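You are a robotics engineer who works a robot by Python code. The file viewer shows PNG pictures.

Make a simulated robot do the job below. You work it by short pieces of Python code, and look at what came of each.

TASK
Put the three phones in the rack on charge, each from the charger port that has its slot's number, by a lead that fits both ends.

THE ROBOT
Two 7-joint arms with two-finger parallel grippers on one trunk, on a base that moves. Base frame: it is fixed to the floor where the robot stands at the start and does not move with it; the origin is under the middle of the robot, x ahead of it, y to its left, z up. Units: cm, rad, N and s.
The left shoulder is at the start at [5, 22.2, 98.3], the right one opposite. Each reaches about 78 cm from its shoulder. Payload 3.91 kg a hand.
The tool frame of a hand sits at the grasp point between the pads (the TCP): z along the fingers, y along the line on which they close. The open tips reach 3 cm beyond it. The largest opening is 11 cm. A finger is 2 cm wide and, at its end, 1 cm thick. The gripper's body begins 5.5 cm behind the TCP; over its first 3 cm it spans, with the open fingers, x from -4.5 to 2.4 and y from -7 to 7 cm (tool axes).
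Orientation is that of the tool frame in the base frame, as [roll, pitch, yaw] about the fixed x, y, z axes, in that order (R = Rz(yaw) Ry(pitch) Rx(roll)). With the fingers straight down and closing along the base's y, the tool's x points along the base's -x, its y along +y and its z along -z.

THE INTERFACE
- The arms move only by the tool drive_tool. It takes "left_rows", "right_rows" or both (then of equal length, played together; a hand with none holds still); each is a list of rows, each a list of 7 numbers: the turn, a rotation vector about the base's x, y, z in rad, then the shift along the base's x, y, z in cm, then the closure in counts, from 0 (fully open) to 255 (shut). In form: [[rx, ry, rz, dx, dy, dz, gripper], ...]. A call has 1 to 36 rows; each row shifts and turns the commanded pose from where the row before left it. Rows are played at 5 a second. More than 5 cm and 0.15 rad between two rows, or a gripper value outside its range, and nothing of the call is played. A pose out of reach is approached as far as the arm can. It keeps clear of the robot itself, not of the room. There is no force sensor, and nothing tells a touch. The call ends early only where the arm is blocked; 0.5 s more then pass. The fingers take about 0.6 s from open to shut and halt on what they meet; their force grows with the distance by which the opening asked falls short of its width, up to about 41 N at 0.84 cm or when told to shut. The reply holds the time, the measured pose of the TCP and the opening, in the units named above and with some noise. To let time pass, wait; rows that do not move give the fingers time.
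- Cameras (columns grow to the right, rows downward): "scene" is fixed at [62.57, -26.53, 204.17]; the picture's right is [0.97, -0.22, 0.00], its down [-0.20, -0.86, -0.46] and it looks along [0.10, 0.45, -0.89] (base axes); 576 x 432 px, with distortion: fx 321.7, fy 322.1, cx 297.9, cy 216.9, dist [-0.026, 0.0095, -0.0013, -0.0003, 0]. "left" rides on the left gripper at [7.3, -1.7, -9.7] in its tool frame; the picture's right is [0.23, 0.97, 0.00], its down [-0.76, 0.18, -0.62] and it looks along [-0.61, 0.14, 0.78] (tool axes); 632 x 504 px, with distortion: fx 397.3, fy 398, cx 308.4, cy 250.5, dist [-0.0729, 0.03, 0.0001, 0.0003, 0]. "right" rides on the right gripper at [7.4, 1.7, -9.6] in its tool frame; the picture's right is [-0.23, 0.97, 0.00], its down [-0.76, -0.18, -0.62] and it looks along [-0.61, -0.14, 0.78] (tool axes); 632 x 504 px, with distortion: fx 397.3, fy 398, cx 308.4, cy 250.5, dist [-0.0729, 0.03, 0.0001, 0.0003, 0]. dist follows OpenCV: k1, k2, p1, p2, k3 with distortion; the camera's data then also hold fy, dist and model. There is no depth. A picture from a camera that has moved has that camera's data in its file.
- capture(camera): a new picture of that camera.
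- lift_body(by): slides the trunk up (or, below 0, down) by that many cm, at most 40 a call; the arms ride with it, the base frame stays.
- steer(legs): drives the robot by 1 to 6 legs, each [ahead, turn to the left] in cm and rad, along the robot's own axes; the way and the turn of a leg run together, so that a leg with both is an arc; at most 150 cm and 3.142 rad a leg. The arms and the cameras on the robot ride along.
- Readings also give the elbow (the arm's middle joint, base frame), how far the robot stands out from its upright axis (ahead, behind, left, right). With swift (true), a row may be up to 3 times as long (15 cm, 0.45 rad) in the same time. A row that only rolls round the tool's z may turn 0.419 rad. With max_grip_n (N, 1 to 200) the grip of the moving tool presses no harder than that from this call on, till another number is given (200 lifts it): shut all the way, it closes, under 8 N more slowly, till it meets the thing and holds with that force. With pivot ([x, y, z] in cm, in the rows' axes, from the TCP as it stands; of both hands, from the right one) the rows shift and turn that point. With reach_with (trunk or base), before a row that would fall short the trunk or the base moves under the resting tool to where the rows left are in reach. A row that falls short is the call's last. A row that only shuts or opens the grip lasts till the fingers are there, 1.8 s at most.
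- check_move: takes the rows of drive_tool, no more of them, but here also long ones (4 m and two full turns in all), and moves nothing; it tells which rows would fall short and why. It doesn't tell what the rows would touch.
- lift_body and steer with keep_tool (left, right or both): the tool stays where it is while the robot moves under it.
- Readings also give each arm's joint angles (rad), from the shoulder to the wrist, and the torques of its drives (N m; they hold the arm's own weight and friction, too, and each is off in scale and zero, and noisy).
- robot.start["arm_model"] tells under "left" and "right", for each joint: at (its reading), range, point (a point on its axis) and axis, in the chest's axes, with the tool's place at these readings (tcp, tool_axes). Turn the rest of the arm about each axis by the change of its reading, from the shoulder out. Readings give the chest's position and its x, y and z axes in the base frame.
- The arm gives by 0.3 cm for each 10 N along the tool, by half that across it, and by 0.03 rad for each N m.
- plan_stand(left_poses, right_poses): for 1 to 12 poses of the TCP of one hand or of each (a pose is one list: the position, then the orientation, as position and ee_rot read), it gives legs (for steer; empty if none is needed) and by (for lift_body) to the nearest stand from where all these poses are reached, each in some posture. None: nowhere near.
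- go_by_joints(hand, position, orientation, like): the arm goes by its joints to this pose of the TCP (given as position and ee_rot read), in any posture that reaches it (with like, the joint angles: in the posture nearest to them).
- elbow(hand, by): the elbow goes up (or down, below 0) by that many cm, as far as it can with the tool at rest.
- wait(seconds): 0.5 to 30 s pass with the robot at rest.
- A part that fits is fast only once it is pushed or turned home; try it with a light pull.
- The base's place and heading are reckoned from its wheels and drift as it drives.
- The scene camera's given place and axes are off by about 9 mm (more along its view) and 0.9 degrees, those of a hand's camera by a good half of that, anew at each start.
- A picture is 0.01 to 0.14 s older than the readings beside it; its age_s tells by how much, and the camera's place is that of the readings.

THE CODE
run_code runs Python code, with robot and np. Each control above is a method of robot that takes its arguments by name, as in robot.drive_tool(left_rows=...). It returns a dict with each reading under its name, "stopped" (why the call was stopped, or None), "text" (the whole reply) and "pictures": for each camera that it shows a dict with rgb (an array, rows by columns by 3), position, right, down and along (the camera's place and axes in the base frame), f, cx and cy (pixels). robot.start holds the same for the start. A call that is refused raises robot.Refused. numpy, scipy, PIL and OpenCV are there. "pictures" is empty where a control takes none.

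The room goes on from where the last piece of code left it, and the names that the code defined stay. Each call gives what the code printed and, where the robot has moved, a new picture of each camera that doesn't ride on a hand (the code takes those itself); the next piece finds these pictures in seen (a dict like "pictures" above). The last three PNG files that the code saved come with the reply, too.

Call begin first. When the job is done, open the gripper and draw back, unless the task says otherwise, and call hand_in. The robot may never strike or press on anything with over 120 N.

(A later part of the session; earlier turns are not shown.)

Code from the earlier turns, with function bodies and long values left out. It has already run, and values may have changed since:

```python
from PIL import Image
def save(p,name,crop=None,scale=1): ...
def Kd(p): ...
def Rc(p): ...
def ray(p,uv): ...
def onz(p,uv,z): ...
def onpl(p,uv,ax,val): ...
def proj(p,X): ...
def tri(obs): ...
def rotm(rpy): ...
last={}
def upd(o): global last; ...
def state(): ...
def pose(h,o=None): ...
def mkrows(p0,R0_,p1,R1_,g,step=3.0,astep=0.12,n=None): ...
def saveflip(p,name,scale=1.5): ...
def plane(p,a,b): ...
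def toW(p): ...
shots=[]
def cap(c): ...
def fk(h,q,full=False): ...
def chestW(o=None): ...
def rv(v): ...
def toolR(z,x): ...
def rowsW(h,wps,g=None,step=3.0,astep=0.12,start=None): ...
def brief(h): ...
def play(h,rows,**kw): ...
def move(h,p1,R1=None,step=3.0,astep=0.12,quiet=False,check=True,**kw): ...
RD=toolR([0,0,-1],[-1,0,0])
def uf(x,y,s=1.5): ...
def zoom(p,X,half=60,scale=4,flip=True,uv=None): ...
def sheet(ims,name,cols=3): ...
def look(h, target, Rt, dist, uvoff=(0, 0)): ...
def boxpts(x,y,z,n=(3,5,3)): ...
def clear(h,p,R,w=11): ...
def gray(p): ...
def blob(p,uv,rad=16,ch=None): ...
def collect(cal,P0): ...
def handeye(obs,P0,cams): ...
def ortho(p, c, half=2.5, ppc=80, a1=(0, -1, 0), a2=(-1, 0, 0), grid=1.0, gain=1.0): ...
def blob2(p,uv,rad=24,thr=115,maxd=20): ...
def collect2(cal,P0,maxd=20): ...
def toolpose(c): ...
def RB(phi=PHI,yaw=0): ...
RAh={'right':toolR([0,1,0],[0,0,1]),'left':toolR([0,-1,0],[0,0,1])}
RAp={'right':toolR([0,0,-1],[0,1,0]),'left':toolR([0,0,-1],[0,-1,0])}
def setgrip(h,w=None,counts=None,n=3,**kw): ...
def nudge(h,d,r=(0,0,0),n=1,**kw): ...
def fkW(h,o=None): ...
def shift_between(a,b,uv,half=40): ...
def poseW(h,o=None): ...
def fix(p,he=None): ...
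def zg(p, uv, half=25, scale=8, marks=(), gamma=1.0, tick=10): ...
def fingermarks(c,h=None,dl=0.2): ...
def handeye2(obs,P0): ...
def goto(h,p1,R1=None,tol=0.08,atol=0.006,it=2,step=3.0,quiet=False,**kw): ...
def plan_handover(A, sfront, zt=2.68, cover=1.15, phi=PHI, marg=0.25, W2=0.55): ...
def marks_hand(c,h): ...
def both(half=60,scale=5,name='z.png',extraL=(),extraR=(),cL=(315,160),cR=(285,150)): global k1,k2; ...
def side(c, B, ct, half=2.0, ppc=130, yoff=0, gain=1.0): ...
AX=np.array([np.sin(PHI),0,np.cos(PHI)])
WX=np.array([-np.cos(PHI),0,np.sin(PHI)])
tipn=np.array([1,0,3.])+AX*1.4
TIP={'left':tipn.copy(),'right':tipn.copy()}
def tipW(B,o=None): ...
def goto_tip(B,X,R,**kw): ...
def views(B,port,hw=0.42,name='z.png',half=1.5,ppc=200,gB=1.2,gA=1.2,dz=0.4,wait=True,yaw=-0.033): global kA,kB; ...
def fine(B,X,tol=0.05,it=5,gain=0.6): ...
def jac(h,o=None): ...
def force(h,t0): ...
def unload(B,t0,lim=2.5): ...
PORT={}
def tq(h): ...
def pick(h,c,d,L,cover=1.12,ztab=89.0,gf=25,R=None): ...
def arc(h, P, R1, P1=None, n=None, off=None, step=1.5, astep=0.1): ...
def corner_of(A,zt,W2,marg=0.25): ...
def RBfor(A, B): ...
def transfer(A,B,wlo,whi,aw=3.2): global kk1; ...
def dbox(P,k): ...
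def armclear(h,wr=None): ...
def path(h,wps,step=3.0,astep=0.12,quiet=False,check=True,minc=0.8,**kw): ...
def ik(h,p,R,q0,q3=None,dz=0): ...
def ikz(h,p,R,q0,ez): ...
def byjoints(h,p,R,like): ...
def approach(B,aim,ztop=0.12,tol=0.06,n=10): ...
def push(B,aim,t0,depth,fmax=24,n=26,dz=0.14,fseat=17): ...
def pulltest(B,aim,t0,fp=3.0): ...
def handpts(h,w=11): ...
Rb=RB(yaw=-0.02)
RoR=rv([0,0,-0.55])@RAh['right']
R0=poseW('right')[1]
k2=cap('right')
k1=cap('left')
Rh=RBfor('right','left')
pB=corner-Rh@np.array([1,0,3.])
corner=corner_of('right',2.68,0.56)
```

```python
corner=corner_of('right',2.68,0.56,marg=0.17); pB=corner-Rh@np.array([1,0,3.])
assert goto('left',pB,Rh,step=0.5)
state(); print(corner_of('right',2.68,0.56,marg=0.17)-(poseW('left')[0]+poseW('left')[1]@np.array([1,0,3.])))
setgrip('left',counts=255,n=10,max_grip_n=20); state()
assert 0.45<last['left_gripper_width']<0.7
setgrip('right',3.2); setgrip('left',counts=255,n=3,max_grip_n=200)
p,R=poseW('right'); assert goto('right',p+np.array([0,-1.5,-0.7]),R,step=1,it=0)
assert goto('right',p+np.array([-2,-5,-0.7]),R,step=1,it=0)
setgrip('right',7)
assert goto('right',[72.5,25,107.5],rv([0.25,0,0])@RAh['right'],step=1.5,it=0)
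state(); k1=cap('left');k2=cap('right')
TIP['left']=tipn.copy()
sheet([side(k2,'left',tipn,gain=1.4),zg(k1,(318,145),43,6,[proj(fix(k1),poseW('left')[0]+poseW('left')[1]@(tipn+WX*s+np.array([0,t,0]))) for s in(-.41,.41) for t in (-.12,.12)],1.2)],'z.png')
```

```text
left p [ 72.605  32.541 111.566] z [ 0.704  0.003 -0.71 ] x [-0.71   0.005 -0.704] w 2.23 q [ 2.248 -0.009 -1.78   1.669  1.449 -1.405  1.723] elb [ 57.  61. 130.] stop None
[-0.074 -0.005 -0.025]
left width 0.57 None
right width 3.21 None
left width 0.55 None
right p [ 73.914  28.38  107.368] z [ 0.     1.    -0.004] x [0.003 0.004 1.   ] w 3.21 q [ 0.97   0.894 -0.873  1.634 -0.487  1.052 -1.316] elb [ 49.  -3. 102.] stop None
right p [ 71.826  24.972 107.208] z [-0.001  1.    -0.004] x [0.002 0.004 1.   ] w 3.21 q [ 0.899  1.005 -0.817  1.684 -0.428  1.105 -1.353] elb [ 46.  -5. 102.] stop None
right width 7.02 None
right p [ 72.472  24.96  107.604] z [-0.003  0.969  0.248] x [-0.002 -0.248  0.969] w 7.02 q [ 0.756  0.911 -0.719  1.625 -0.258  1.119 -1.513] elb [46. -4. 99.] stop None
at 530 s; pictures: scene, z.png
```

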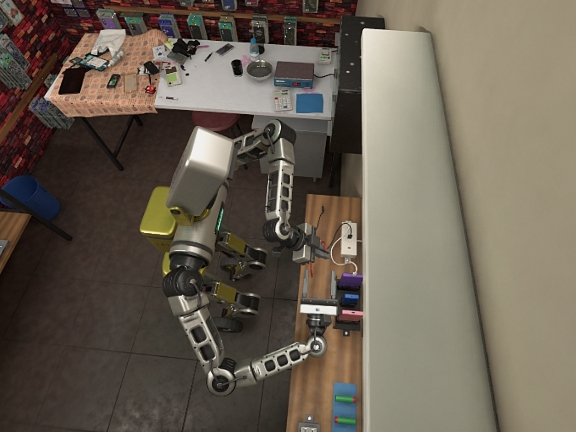

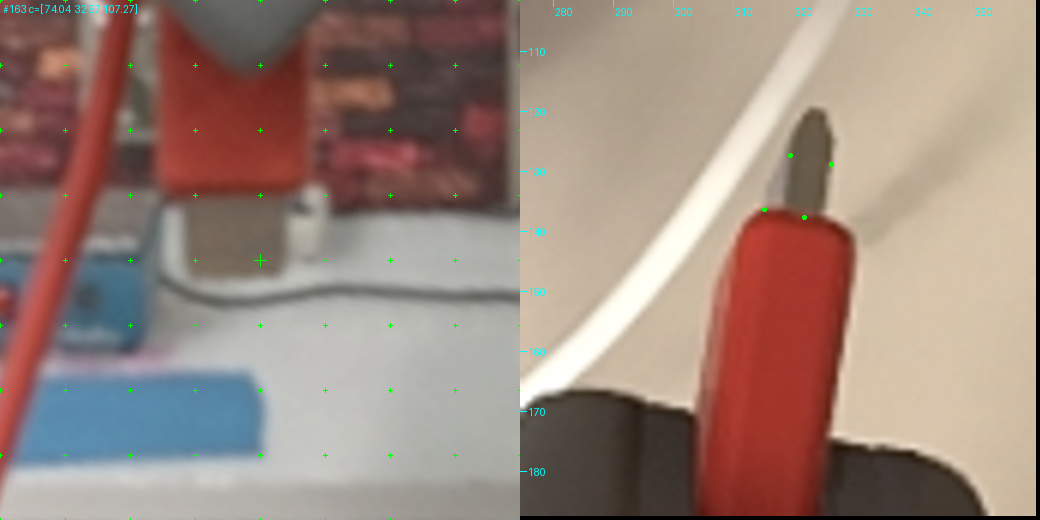

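```python
TIP['left']=tipn+AX*0.25-WX*0.1
PORT['p3']=np.array([84.5,43.95,89.6])
assert goto_tip('left',[78,42,104],Rb,step=1.5,it=0)
assert goto_tip('left',[84.6,43.95,98],Rb,step=1.2,it=0)
assert path('right',[([68,25,105],RoR),([67,25,97],RoR)],step=1.5,astep=0.1); print(armclear('right'))
state(); k1=cap('left');k2=cap('right'); saveflip(k1,'l.png',1.2); save(k2,'r.png',None,1.3)
```

```text
left p [ 76.575  42.022 108.42 ] z [ 0.706 -0.015 -0.708] x [-0.708  0.01  -0.706] w 0.55 q [ 2.194  0.297 -1.897  1.887  1.299 -1.283  1.674] elb [ 59.  70. 129.] stop None
left p [ 83.24   44.081 102.437] z [ 0.712 -0.019 -0.702] x [-0.702  0.015 -0.712] w 0.55 q [ 2.049  0.307 -2.028  1.737  1.14  -1.115  1.616] elb [ 60.  70. 125.] stop None
right p [66.948 24.935 97.05 ] z [0.523 0.852 0.001] x [-0.002 -0.     1.   ] w 7.02 q [ 0.079  1.213 -0.485  2.168 -0.218  0.347 -1.892] elb [ 34.  -8. 101.] stop None
{'cabinet': 62.4, 'wall': 26.3, 'shelf': 52.4, 'bench': 8.2, 'purple': 24.3, 'pink': 18.2, 'rack': 16.4}
at 538 s; pictures: scene, l.png, r.png
```

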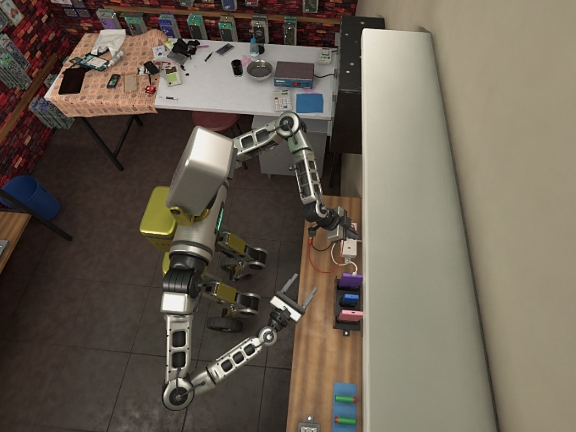

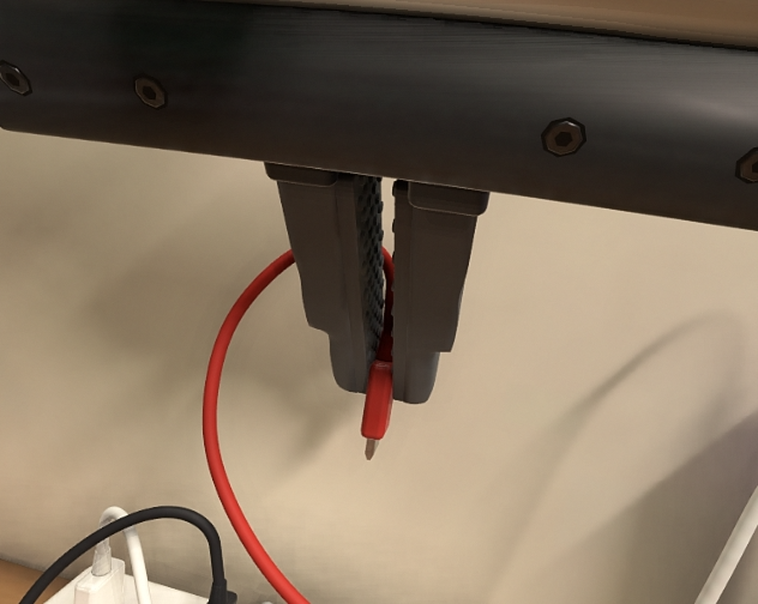

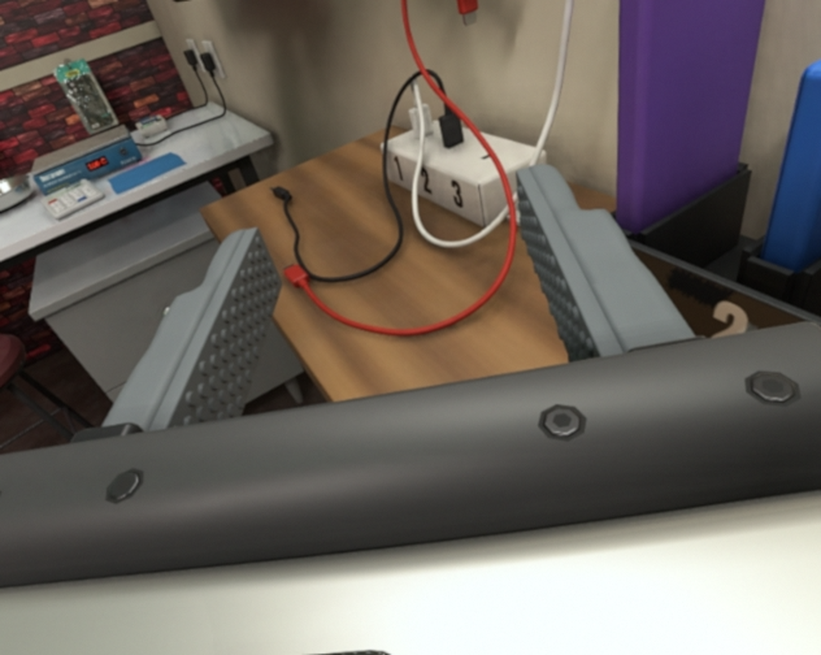

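```python
assert goto_tip('left',[84.9,43.95,93],Rb,step=1.0,it=0)
assert goto_tip('left',[84.55,43.95,90.5],Rb,step=0.7)
state(); k2=cap('right')
assert path('right',[([72,31,94.5],RoR)],step=1.5,astep=0.1)
state(); k3=cap('left');k4=cap('right'); saveflip(k3,'l.png',1.2); sheet([Image.fromarray(k2['rgb']),Image.fromarray(k4['rgb'])],'r.png',2)
views('left',PORT['p3'],hw=0.42,yaw=-0.02,gB=0.8,gA=1.0); print(fix(kA)['position'])
```

```text
left p [83.539 43.922 97.518] z [ 0.706 -0.012 -0.708] x [-0.708  0.008 -0.706] w 0.55 q [ 1.96   0.274 -2.082  1.721  1.037 -1.084  1.707] elb [ 62.  69. 122.] stop None
left p [83.195 43.979 94.934] z [ 0.704 -0.012 -0.71 ] x [-0.71   0.011 -0.704] w 0.55 q [ 1.906  0.269 -2.1    1.728  0.969 -1.082  1.754] elb [ 62.  69. 121.] stop None
right p [71.925 31.226 94.542] z [ 0.523  0.852 -0.001] x [-0.001  0.001  1.   ] w 7.02 q [ 0.485  0.974 -0.89   2.009 -0.433  0.218 -1.747] elb [41. -5. 97.] stop None
arm near {'bench': 3.4}
tip-port [0.065 0.028 0.881] tq [12.68  1.02  5.31 -2.11 -0.52 -0.1   0.  ]
[ 68.474  21.832 101.14 ]
at 545 s; pictures: scene, l.png, r.png, z.png
```

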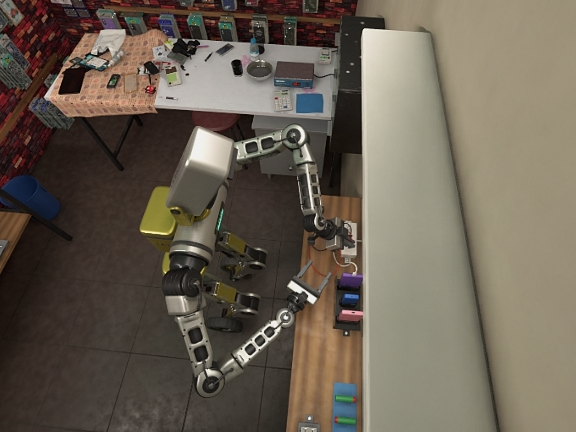

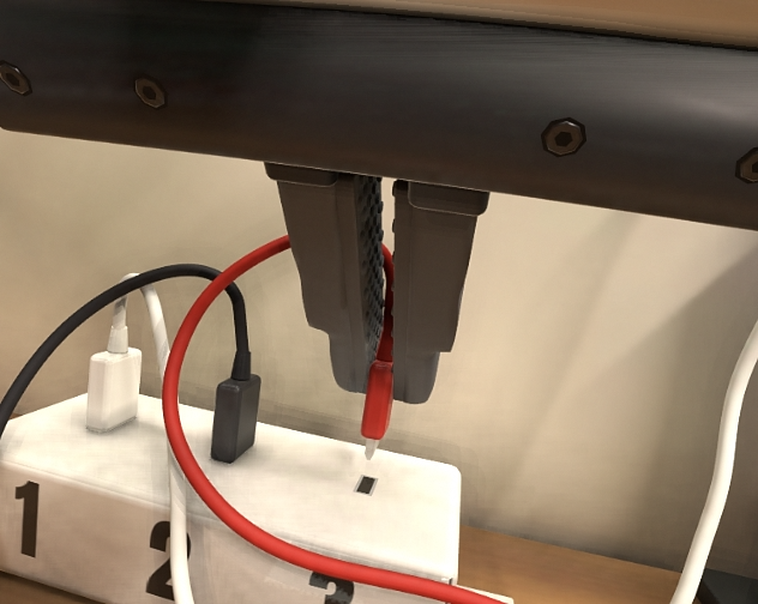

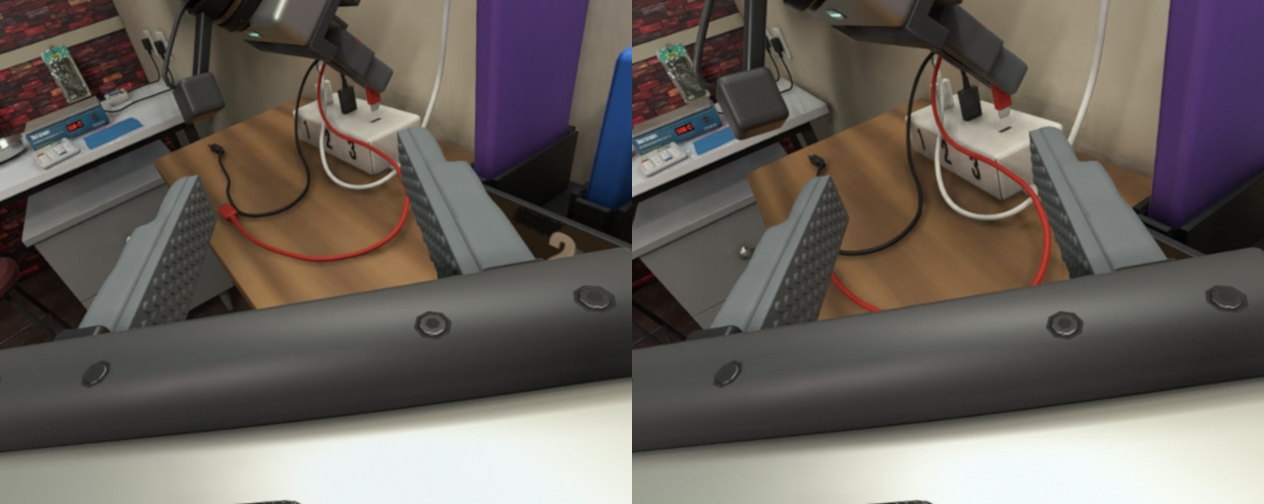

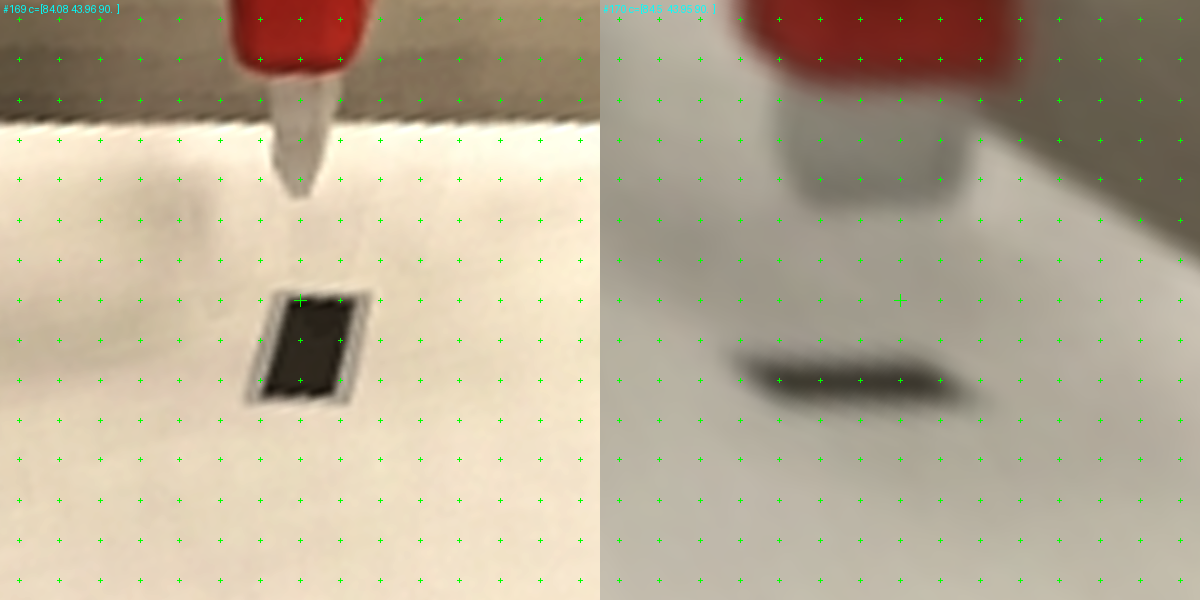

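```python
aim=tipW('left')+np.array([-0.1,-0.01,-0.88]); print(aim); t1=tq('left')
nudge('left',(-0.07,0,-0.4),n=3)
t0=approach('left',aim,ztop=0.14)
views('left',PORT['p3'],hw=0.42,yaw=-0.02,gB=0.8,gA=1.0)
```

```text
[84.465 43.968 89.601]
[0.008 0.073 0.469]
[0.012 0.077 0.356]
[-0.096  0.015  0.112]
[-0.066  0.052  0.118]
[ 0.051 -0.069  0.138]
[ 0.052 -0.07   0.144]
[ 0.056 -0.045  0.07 ]
tip-port [0.073 0.003 0.103] tq [12.04  1.09  5.17 -1.5  -0.38  0.01  0.01]
at 549 s; pictures: scene, z.png
```

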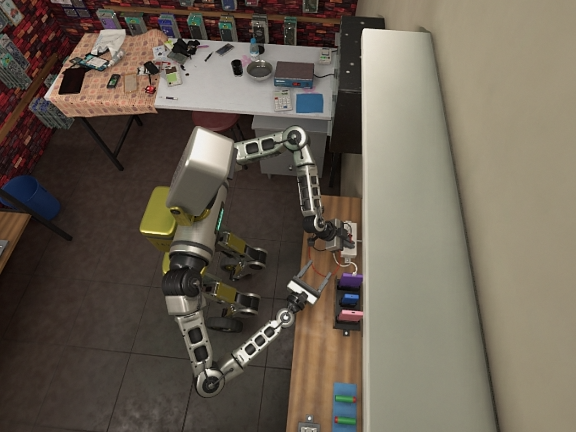

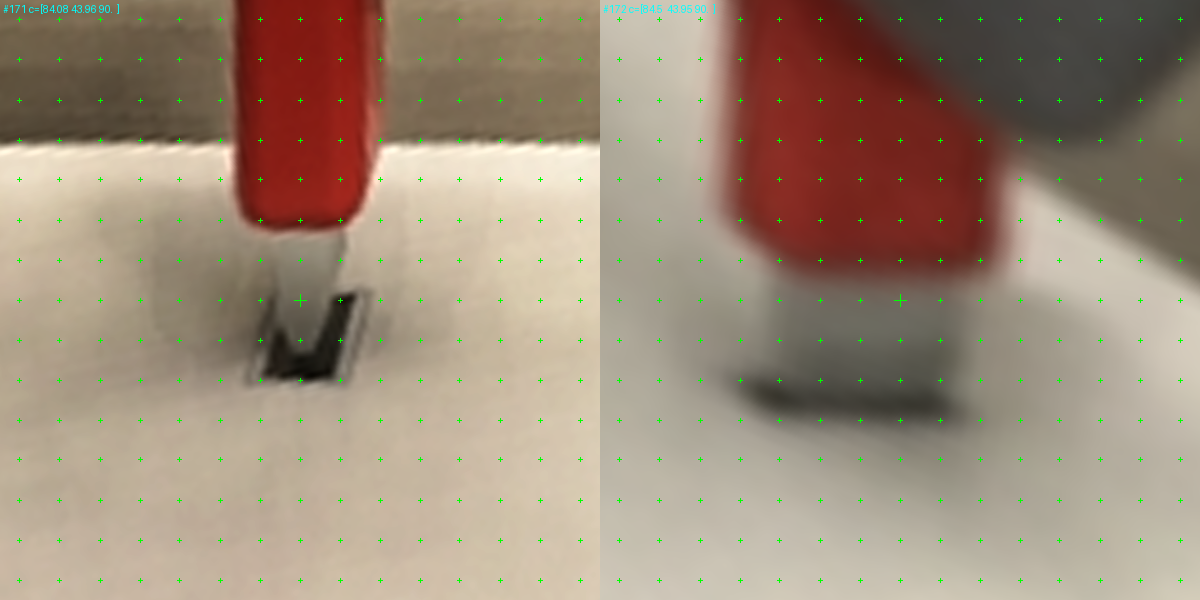

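```python
nudge('left',(-0.05,0,-0.05)); print(tipW('left')-aim)
push('left',aim+np.array([0.02,0,0]),t0,0.65)
views('left',PORT['p3'],hw=0.42,yaw=-0.02,gB=0.8,gA=1.0)
```

```text
[ 0.005 -0.025 -0.007]
[-0.119 -0.074 -0.064] F [ 1.8 -0.1  2.3] 0.55
[-0.167 -0.134 -0.155] F [-0.  -1.1  3.6] 0.55
[-0.04  -0.035 -0.122] F [-1.  -0.8  5.4] 0.55
[-0.043  0.018 -0.061] F [-0.5 -1.   6.2] 0.55
[-0.041  0.008 -0.367] F [-1.2 -1.5  7.3] 0.55
[ 0.019  0.073 -0.389] F [-1.5 -2.1  9.9] 0.55
[ 0.001  0.07  -0.731] F [-0.2 -1.5  8.3] 0.55
[-0.002  0.023 -0.79 ] F [-0.5 -1.6  7.6] 0.55
[ 0.014  0.019 -0.748] F [-2.2 -1.1 10.4] 0.55
[ 0.001  0.042 -0.811] F [-2.3  0.3 12. ] 0.55
[-0.029 -0.003 -0.799] F [-0.7 -0.5 14.6] 0.55
[-0.01  -0.042 -0.743] F [-0.8 -0.5 16. ] 0.55
[ 0.036 -0.08  -0.694] F [-1.4 -0.4 17.9] 0.55
tip-port [ 0.021 -0.065 -0.692] tq [ 3.82  0.29 -0.35  0.6   1.55  0.45 -0.03]
at 555 s; pictures: scene, z.png
```

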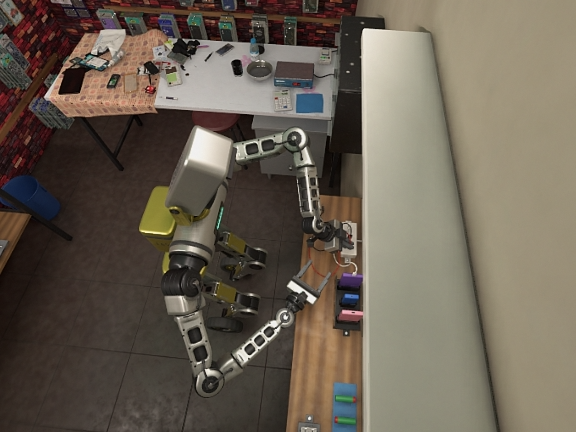

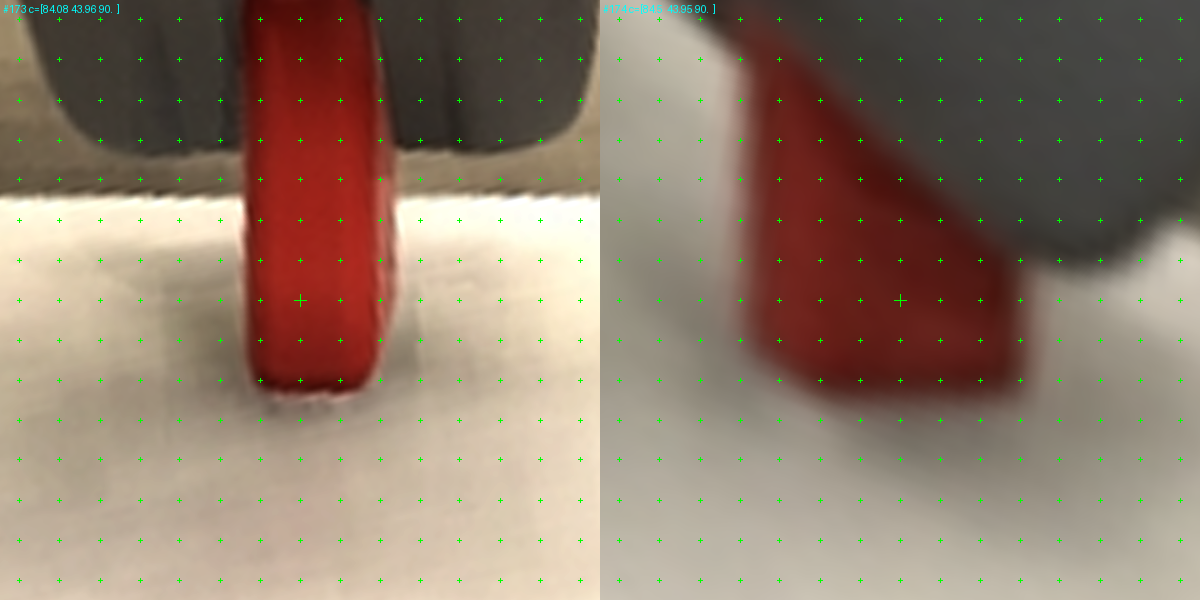

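```python
pulltest('left',aim,t1)
setgrip('left',1.8)
p,R=poseW('left'); goto('left',p+np.array([-3,0,2.7]),step=0.7,it=0)
state(); k1=cap('left');k2=cap('right')
goto('left',p+np.array([-7,0,8]),step=1.2,it=0)
state(); k4=cap('right'); 
sheet([zg(k1,(370,130),130,3),zg(k2,(350,100),78,5)],'y.png',2); save(k4,'r.png',None,1.3)
```

```text
unloaded 5 [ 3.6 -2.2  1.1] [84.492 43.985 88.921]
pull [ 0.037  0.02  -0.681] [ 5.3 -2.8 -1.1]
pull [ 0.013 -0.046 -0.658] [ 4.9 -2.9 -2.1]
pull [-0.005  0.062 -0.708] [ 5.5 -3.1 -3.6]
repush [ 0.119 -0.11  -0.638] [-0.7 -0.6 13.1]
unloaded 3 [ 4.5 -2.2  0.7] [84.521 44.029 88.878]
left width 1.87 None
left p [80.08  44.064 95.971] z [ 0.709 -0.018 -0.705] x [-0.705  0.008 -0.709] w 1.87 q [ 1.948  0.293 -2.087  1.864  0.955 -1.148  1.836] elb [ 62.  70. 122.] stop None
left p [ 75.944  44.206 101.287] z [ 0.71  -0.016 -0.704] x [-0.704  0.008 -0.71 ] w 1.87 q [ 2.082  0.335 -2.005  2.019  1.084 -1.25   1.845] elb [ 60.  71. 126.] stop None
at 566 s; pictures: scene, y.png, r.png
```

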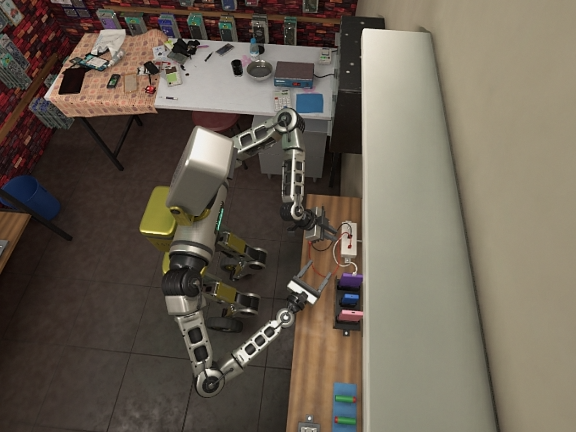

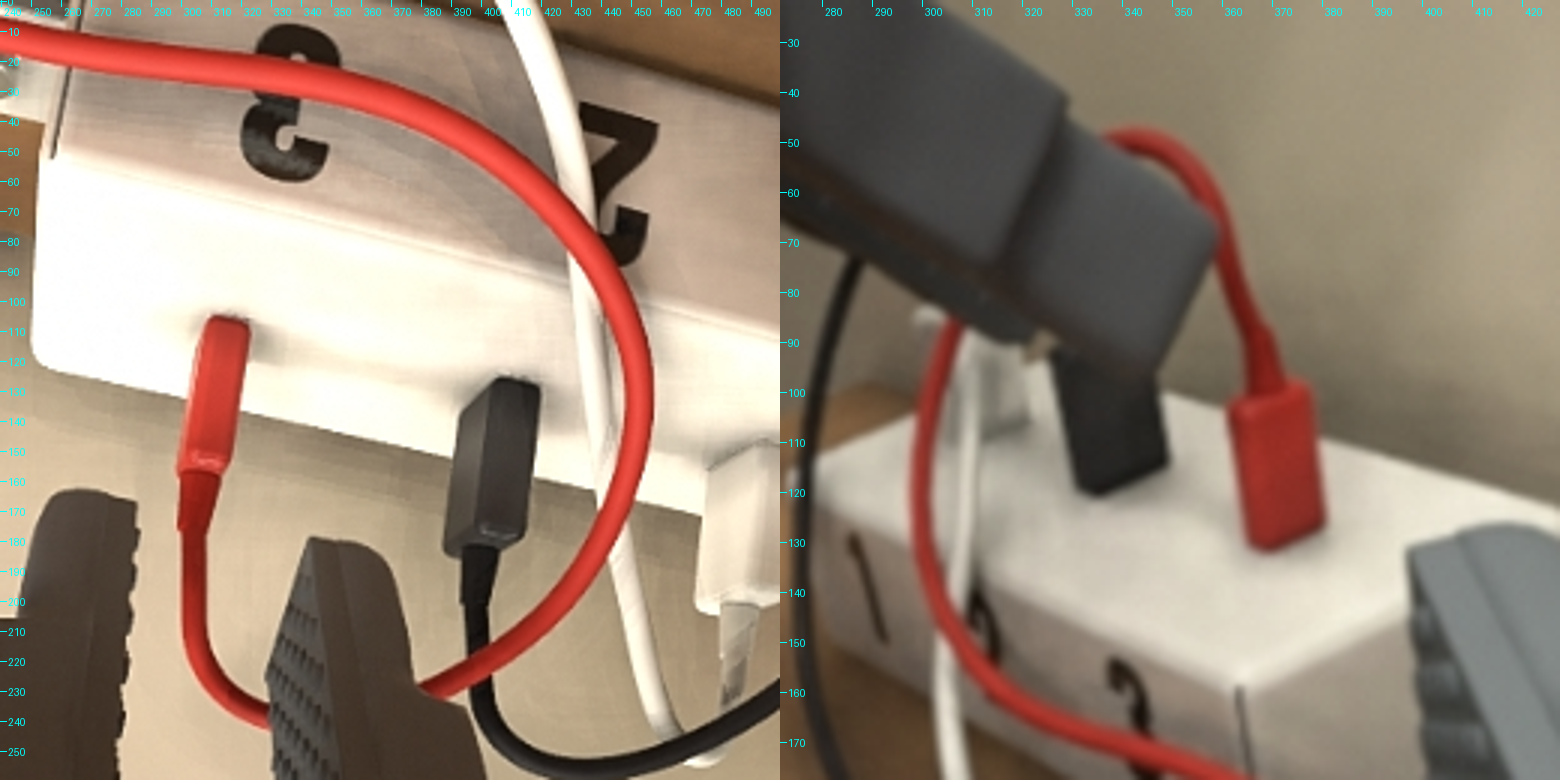

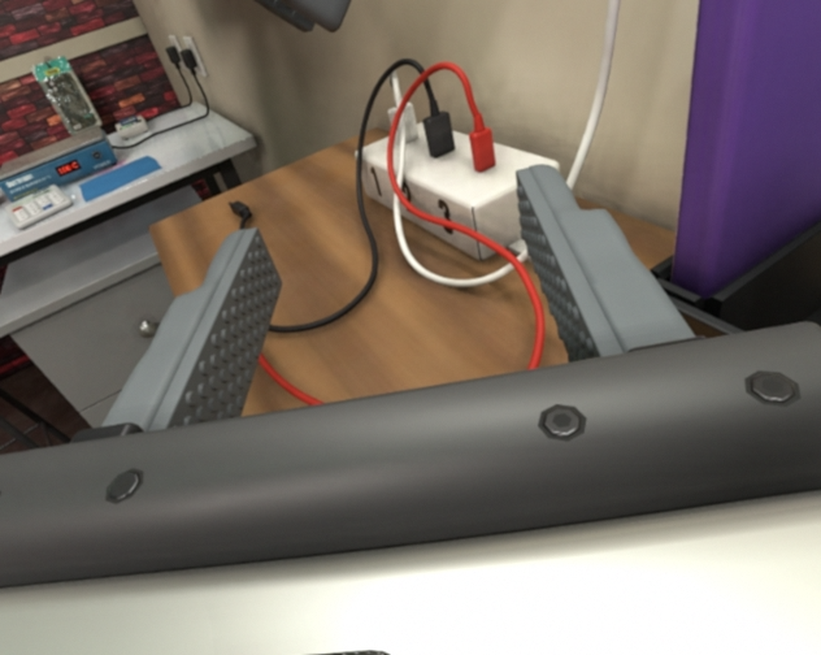

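```python
assert path('right',[([66,24,100],RoR)],step=2)
setgrip('left',2.6)
assert path('left',[([68,48,107],RB()),([66,53,103],RAp['left'])],step=2,astep=0.1); print(armclear('left'))
o=upd(robot.elbow(hand='left',by=8)); brief('left'); print(armclear('left'))
assert path('left',[([70,58,97],RAp['left'])],step=1.5); print(armclear('left'))
X=onz(fix(shots[153]) if False else fix(k1),(0,0),86.8)
for c in shots[-30:]:
    pass
state(); k1=cap('left'); save(k1,'l.png',None,1.3)
```

```text
right p [ 65.916  23.984 100.014] z [ 0.523  0.852 -0.004] x [0.002 0.003 1.   ] w 7.02 q [-0.023  1.323 -0.337  2.243 -0.099  0.34  -1.911] elb [ 33.  -9. 104.] stop None
left width 2.54 None
left p [ 66.038  52.822 103.042] z [-0.005 -0.006 -1.   ] x [ 0.003 -1.     0.006] w 2.54 q [ 2.122  0.658 -1.871  1.986  1.993 -1.449  2.848] elb [ 56.  80. 125.] stop None
{'cabinet': 7.7, 'wall': 17.2, 'shelf': 25.9, 'bench': 30.0, 'purple': 27.6, 'pink': 37.0, 'rack': 32.6}
left p [ 66.178  52.856 103.003] z [-0.005 -0.007 -1.   ] x [ 0.003 -1.     0.007] w 2.54 q [ 2.47   0.492 -2.297  1.986  2.26  -1.152  2.658] elb [ 52.  76. 132.] stop None
{'cabinet': 10.7, 'wall': 17.0, 'shelf': 23.4, 'bench': 30.0, 'purple': 27.5, 'pink': 37.0, 'rack': 32.6}
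left p [69.916 58.059 97.018] z [ 0.001  0.    -1.   ] x [ 0.002 -1.    -0.   ] w 2.54 q [ 2.238  0.665 -2.278  1.932  1.99  -1.183  2.609] elb [ 55.  80. 126.] stop None
{'cabinet': 5.8, 'wall': 13.4, 'shelf': 27.1, 'bench': 24.0, 'purple': 27.0, 'pink': 37.9, 'rack': 30.5}
at 577 s; pictures: scene, l.png
```

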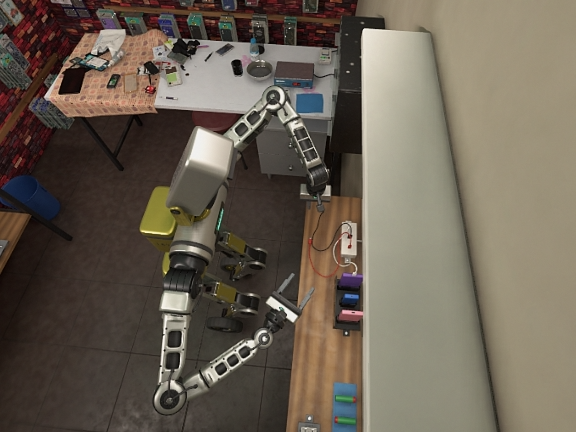

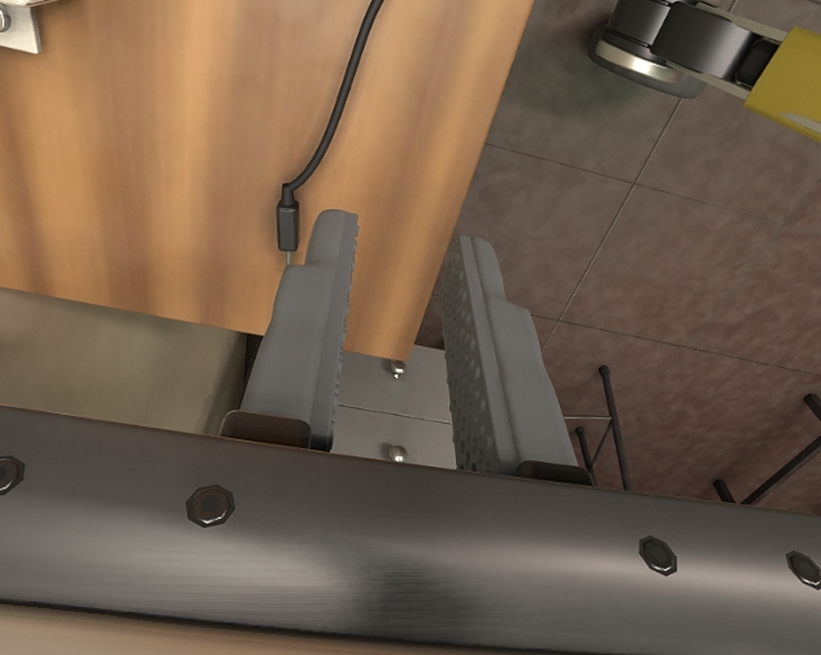

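```python
assert path('left',[([64,52,110],RAp['left'])],step=2)
assert path('right',[([62,22,106],RoR)],step=2)
o=upd(robot.steer(legs=[[-9,0],[0,-0.92],[15.2,0],[0,0.95]])); print(o['stopped'],o['robot x, y, heading'],chestW()); brief('left');brief('right')
assert path('left',[([70,52,102],RD)],step=2,astep=0.1); print(armclear('left'))
setgrip('left',11); state(); m1=cap('left'); saveflip(m1,'l.png')
```

```text
left p [ 63.919  51.942 109.898] z [ 0.003  0.002 -1.   ] x [-0.008 -1.    -0.003] w 2.54 q [ 2.473  0.567 -2.04   1.944  2.286 -1.419  2.738] elb [ 52.  78. 132.] stop None
right p [ 61.987  21.984 105.989] z [0.524 0.852 0.006] x [-0.003 -0.005  1.   ] w 7.02 q [-0.894  1.332  0.695  2.405 -0.168  0.393 -1.665] elb [ 28. -10. 107.] stop None
None [36.19, 19.66, -0.295] (array([ 28.03 ,  29.786, 112.12 ]), array([[ 1.   , -0.017,  0.   ],
       [ 0.017,  1.   , -0.   ],
       [ 0.   ,  0.   ,  1.   ]]))
left p [ 63.18   41.701 109.868] z [ 0.002  0.004 -1.   ] x [ 0.047 -0.999 -0.004] w 2.54 q [ 2.471  0.565 -2.039  1.944  2.286 -1.419  2.74 ] elb [ 49.  67. 132.] stop None
right p [ 62.901  11.8   106.035] z [0.474 0.88  0.008] x [-0.006 -0.006  1.   ] w 7.02 q [-0.885  1.332  0.686  2.405 -0.166  0.394 -1.67 ] elb [ 30. -22. 107.] stop None
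left p [ 70.207  51.859 102.046] z [-0.006 -0.    -1.   ] x [-1.    -0.003  0.006] w 2.54 q [ 2.107  0.843 -1.965  1.843  1.916 -1.504  0.904] elb [ 51.  74. 122.] stop None
{'cabinet': 11.1, 'wall': 13.0, 'shelf': 26.2, 'bench': 29.0, 'purple': 24.6, 'pink': 34.4, 'rack': 30.1}
left width 10.99 None
at 593 s; pictures: scene, l.png
```

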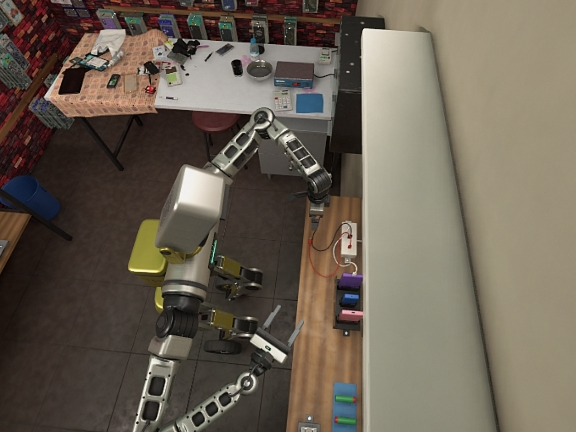

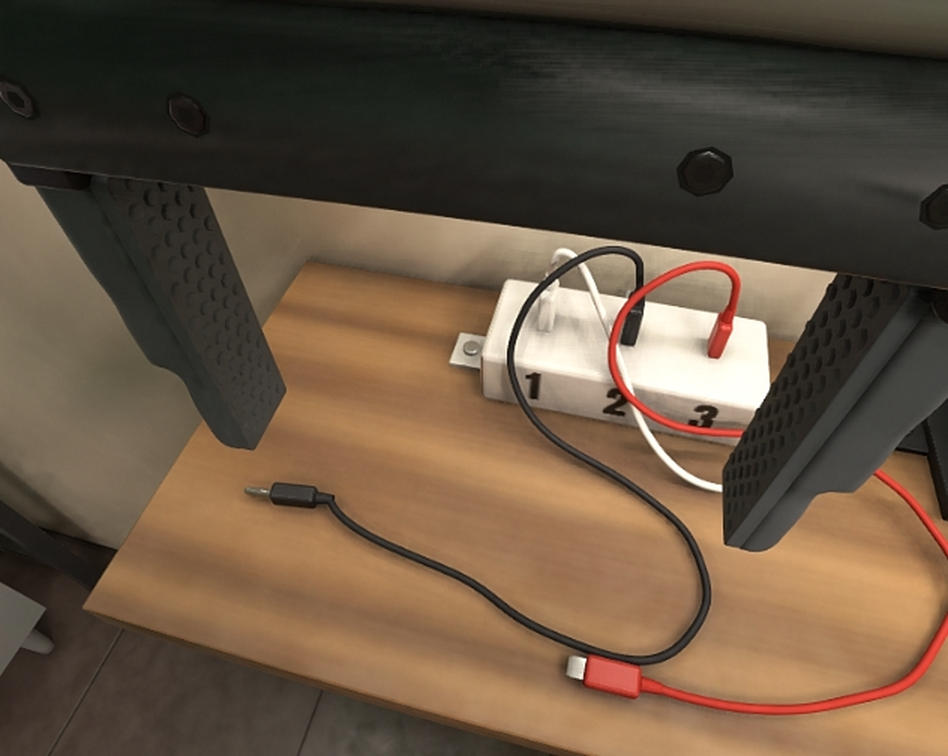

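```python
print(onz(fix(m1),uf(714,357),89.6),onz(fix(m1),uf(629,345),89.6))
X=onz(fix(m1),uf(294,490),86.8); print(X)
setgrip('left',2.4)
assert path('left',[([71,56,100],RAp['left'])],step=2,astep=0.1); print(armclear('left'))
assert path('left',[([X[0]-1,X[1]-1,94],RAp['left'])],step=1.5); print(armclear('left'))
assert path('left',[([X[0],X[1]+1.2,92.3],RAp['left'])],step=1.0); print(armclear('left'))
state(); m2=cap('left'); sheet([ortho(m1,X),ortho(m2,X)],'z.png')
```

```text
[83.802 43.68  89.6  ] [83.657 47.796 89.6  ]
[73.844 61.861 86.8  ]
left width 2.38 None
left p [70.885 56.079 99.834] z [-0.004  0.006 -1.   ] x [-0.002 -1.    -0.006] w 2.38 q [ 2.192  0.895 -2.157  1.824  1.915 -1.417  2.34 ] elb [ 49.  74. 123.] stop None
{'cabinet': 9.6, 'wall': 12.3, 'shelf': 28.2, 'bench': 26.8, 'purple': 26.3, 'pink': 36.8, 'rack': 30.8}
left p [72.747 60.838 94.044] z [ 0.004 -0.003 -1.   ] x [ 0.004 -1.     0.003] w 2.38 q [ 2.035  0.979 -2.161  1.735  1.794 -1.337  2.213] elb [ 49.  76. 119.] stop None
{'cabinet': 5.9, 'wall': 10.6, 'shelf': 33.0, 'bench': 21.0, 'purple': 27.7, 'pink': 39.1, 'rack': 30.2}
left p [73.706 63.182 92.314] z [ 0.004 -0.004 -1.   ] x [-0.007 -1.     0.004] w 2.38 q [ 1.965  1.    -2.135  1.66   1.766 -1.325  2.124] elb [ 49.  77. 118.] stop None
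arm near {'cabinet': 3.8}
{'cabinet': 3.8, 'wall': 9.7, 'shelf': 34.4, 'bench': 19.3, 'purple': 29.2, 'pink': 40.8, 'rack': 31.1}
at 602 s; pictures: scene, z.png
```

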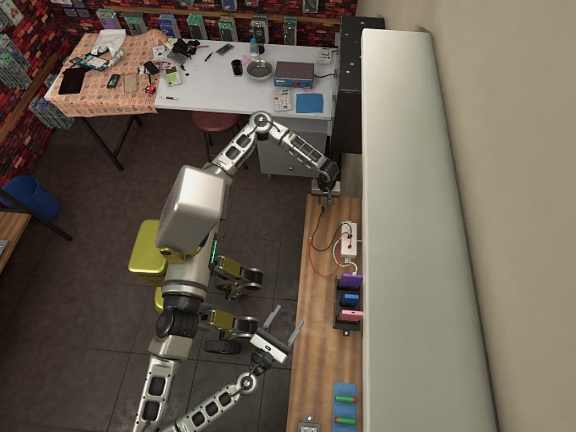

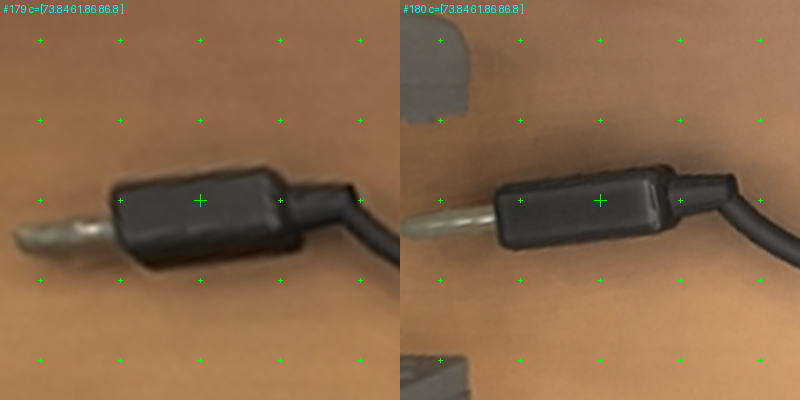

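```python
pick('left',(73.74,62.12),(-0.11,1),2.05,cover=1.0,ztab=88.95); print(armclear('left'))
```

```text
arm near {'cabinet': 3.8}
left p [73.693 63.144 89.487] z [-0.002 -0.003 -1.   ] x [ 0.108 -0.994  0.003] w 2.38 q [ 1.904  0.988 -2.149  1.649  1.74  -1.265  2.244] elb [ 49.  76. 117.] stop None
[73.696 63.158 89.404] [-0.4 -0.1  1. ]
[73.633 62.995 89.333] [-0.1 -0.1  0. ]
[73.647 63.104 89.254] [ 0.  -0.1  0.2]
[73.641 63.091 89.254] [ 0.3 -0.1 -0.9]
[73.595 63.108 89.06 ] [-0.3  0.   0.7]
[73.628 63.175 88.947] [-0.2  0.1  0.6]
left width 0.78 None
[73.664 63.11  89.449] 0.78
[73.644 63.168 89.9  ] 0.78
{'cabinet': 3.8, 'wall': 9.7, 'shelf': 36.0, 'bench': 16.9, 'purple': 28.6, 'pink': 40.3, 'rack': 29.8}
at 610 s; pictures: scene, z.png
```

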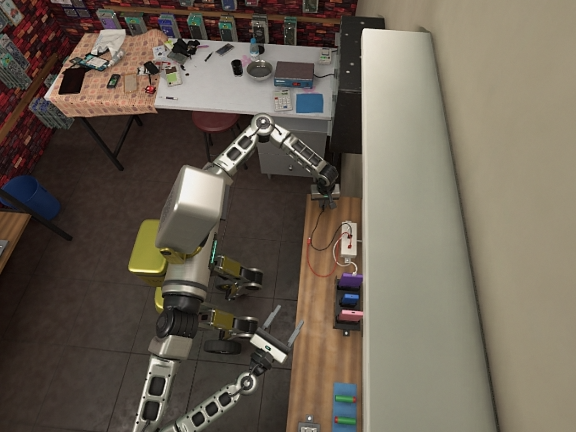

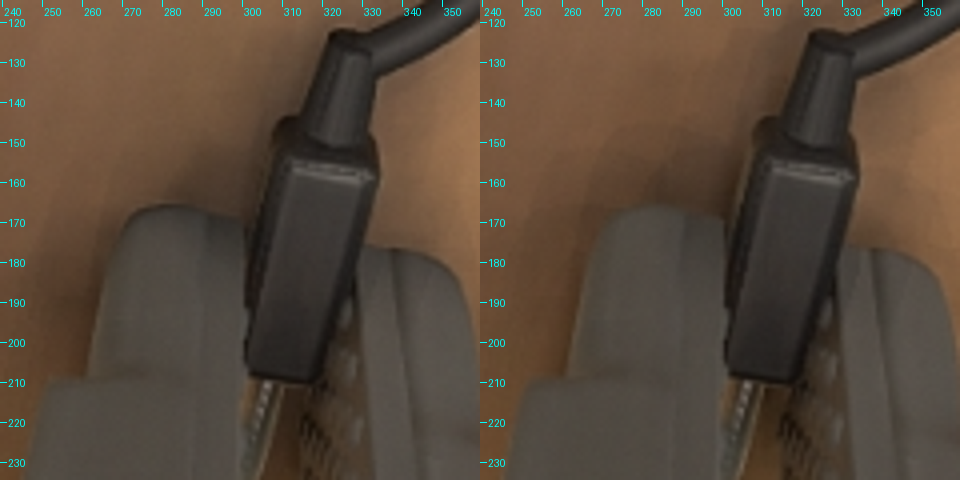

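```python
R0=poseW('left')[1]
assert goto('left',[73,60,95],R0,step=0.9,it=0,quiet=True)
assert goto('left',[73,53,103],RAp['left'],step=1.2,it=0,quiet=True)
RA2=rv([0.6,0,0])@RAp['left']
assert arc('left',corner_of('left',2.55,0.39),RA2,[73.5,45,105.5])
corner=corner_of('left',2.55,0.39,marg=0.18); Rh=RBfor('left','right'); pB=corner-Rh@np.array([1,0,3.]); print(corner,clear('right',pB-Rh[:,2]*5,Rh,4))
setgrip('right',3.2)
print(robot.check_move(right_rows=rowsW('right',[(pB-Rh[:,2]*9,Rh),(pB,Rh)]))['text'])
state(); k1=cap('left'); save(k1,'l.png',None,1.2)
```

```text
left p [ 73.453  44.377 108.025] z [-0.004  0.564 -0.826] x [-0.003 -0.826 -0.564] w 0.78 q [ 2.218  0.194 -2.096  1.461  1.941 -1.843  2.555] elb [ 57.  56. 129.] stop None
[ 73.44   45.162 105.473] {}
right width 3.22 None
right hand would fall short: row 3, 4, 5, 6 (row 3: joint 4 at its end (1 is at the shoulder); short by 1.9 cm and 0.087 rad; another posture of the arm reaches the last pose; with reach_with the robot looks for a place from which the rows are in reach)
at 619 s; pictures: scene, l.png
```

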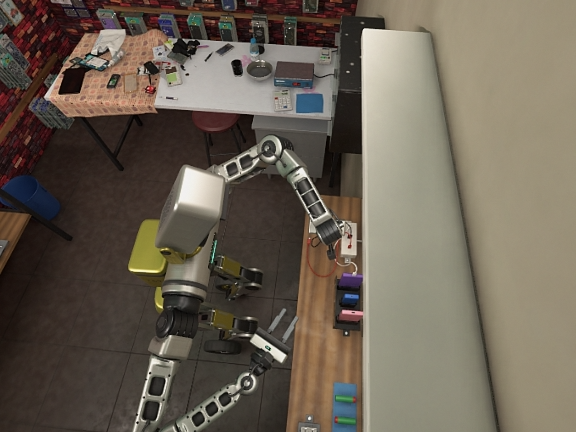

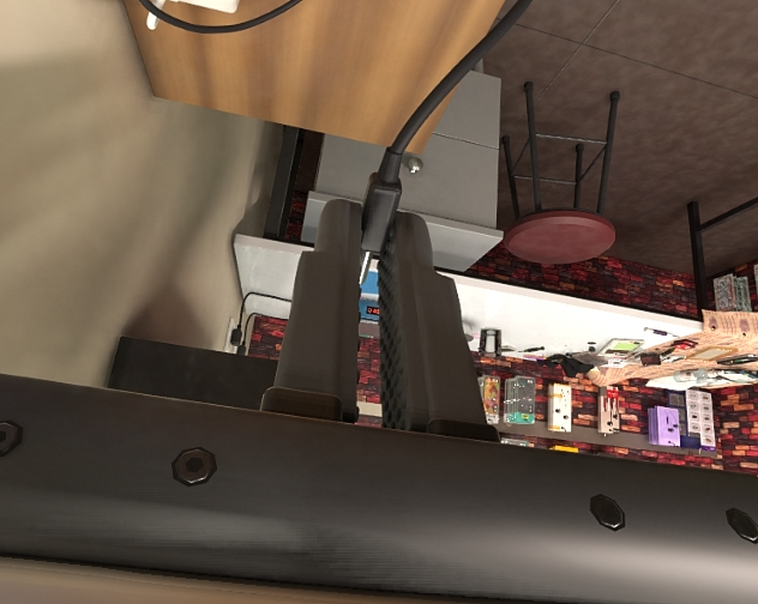

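```python
assert path('right',[([68,24,101],RoR)],step=2)
assert path('right',[([66,32,99],Rh)],step=2,astep=0.12)
state(); k2=cap('right'); saveflip(k2,'r.png',1.3); k1=cap('left'); save(k1,'l.png',None,1.2)
print(robot.check_move(right_rows=rowsW('right',[(pB-Rh[:,2]*7,Rh),(pB,Rh)]))['text'], pB-Rh[:,2]*7)
```

```text
right p [ 67.813  23.936 100.981] z [0.522 0.853 0.006] x [-0.005 -0.004  1.   ] w 3.22 q [ 0.654  1.079 -1.03   2.323 -0.14  -0.119 -1.925] elb [ 44. -18. 100.] stop None
right p [66.163 32.015 99.067] z [0.712 0.582 0.393] x [-0.702  0.585  0.406] w 3.22 q [ 0.243  0.499 -1.028  2.164 -1.477 -0.496 -2.464] elb [41. -5. 86.] stop None
every row is in reach [ 67.056  38.734 101.122]
at 625 s; pictures: scene, r.png, l.png
```

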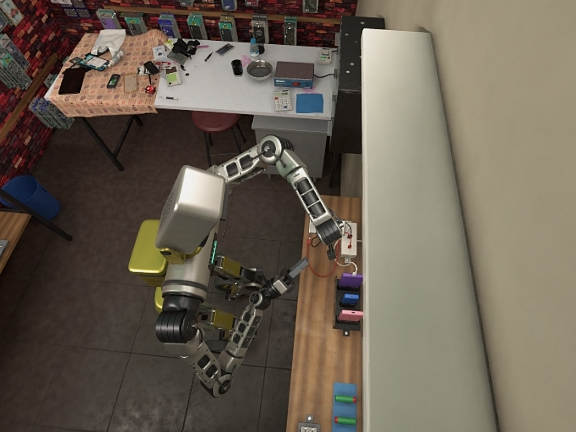

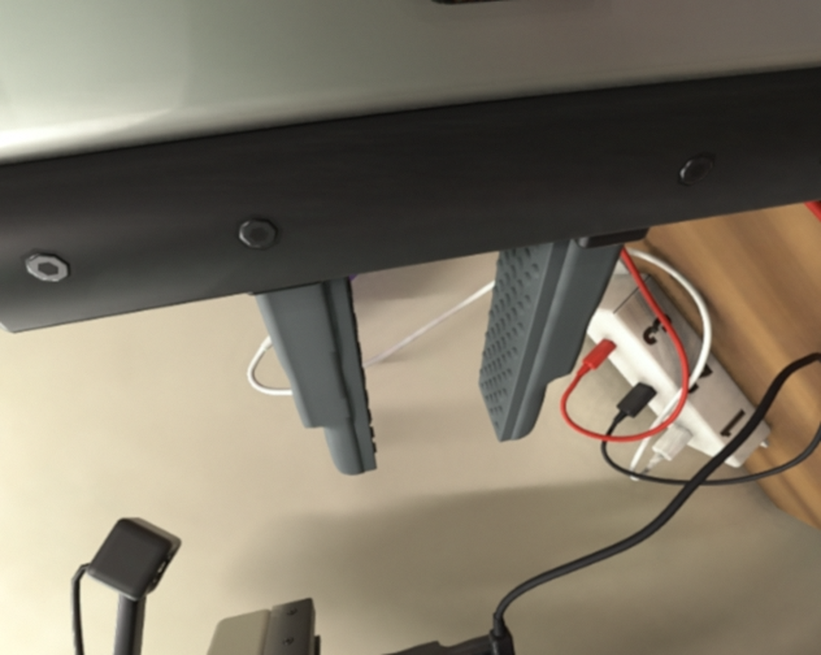

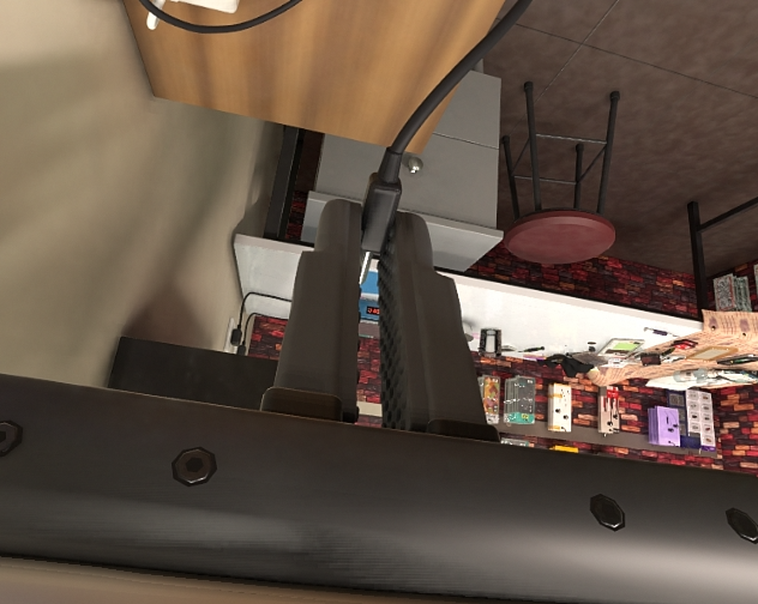

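```python
setgrip('right',2.2)
assert goto('right',pB-Rh[:,2]*7,Rh,step=1.5,it=0)
assert goto('right',pB-Rh[:,2]*2,Rh,step=1.0)
corner=corner_of('left',2.55,0.39,marg=0.18)
both(75,5,extraL=[corner],extraR=[corner],cL=(340,120),cR=(280,160))
```

```text
right width 2.23 None
right p [ 66.98   38.829 101.173] z [0.709 0.581 0.401] x [-0.706  0.584  0.401] w 2.23 q [ 0.335  0.257 -1.089  2.046 -1.309 -0.52  -2.723] elb [44.  2. 85.] stop None
right p [ 70.602  41.73  103.151] z [0.712 0.58  0.396] x [-0.702  0.584  0.407] w 2.23 q [ 0.459  0.147 -1.07   1.92  -1.173 -0.515 -2.794] elb [47.  5. 86.] stop None
at 630 s; pictures: scene, z.png
```

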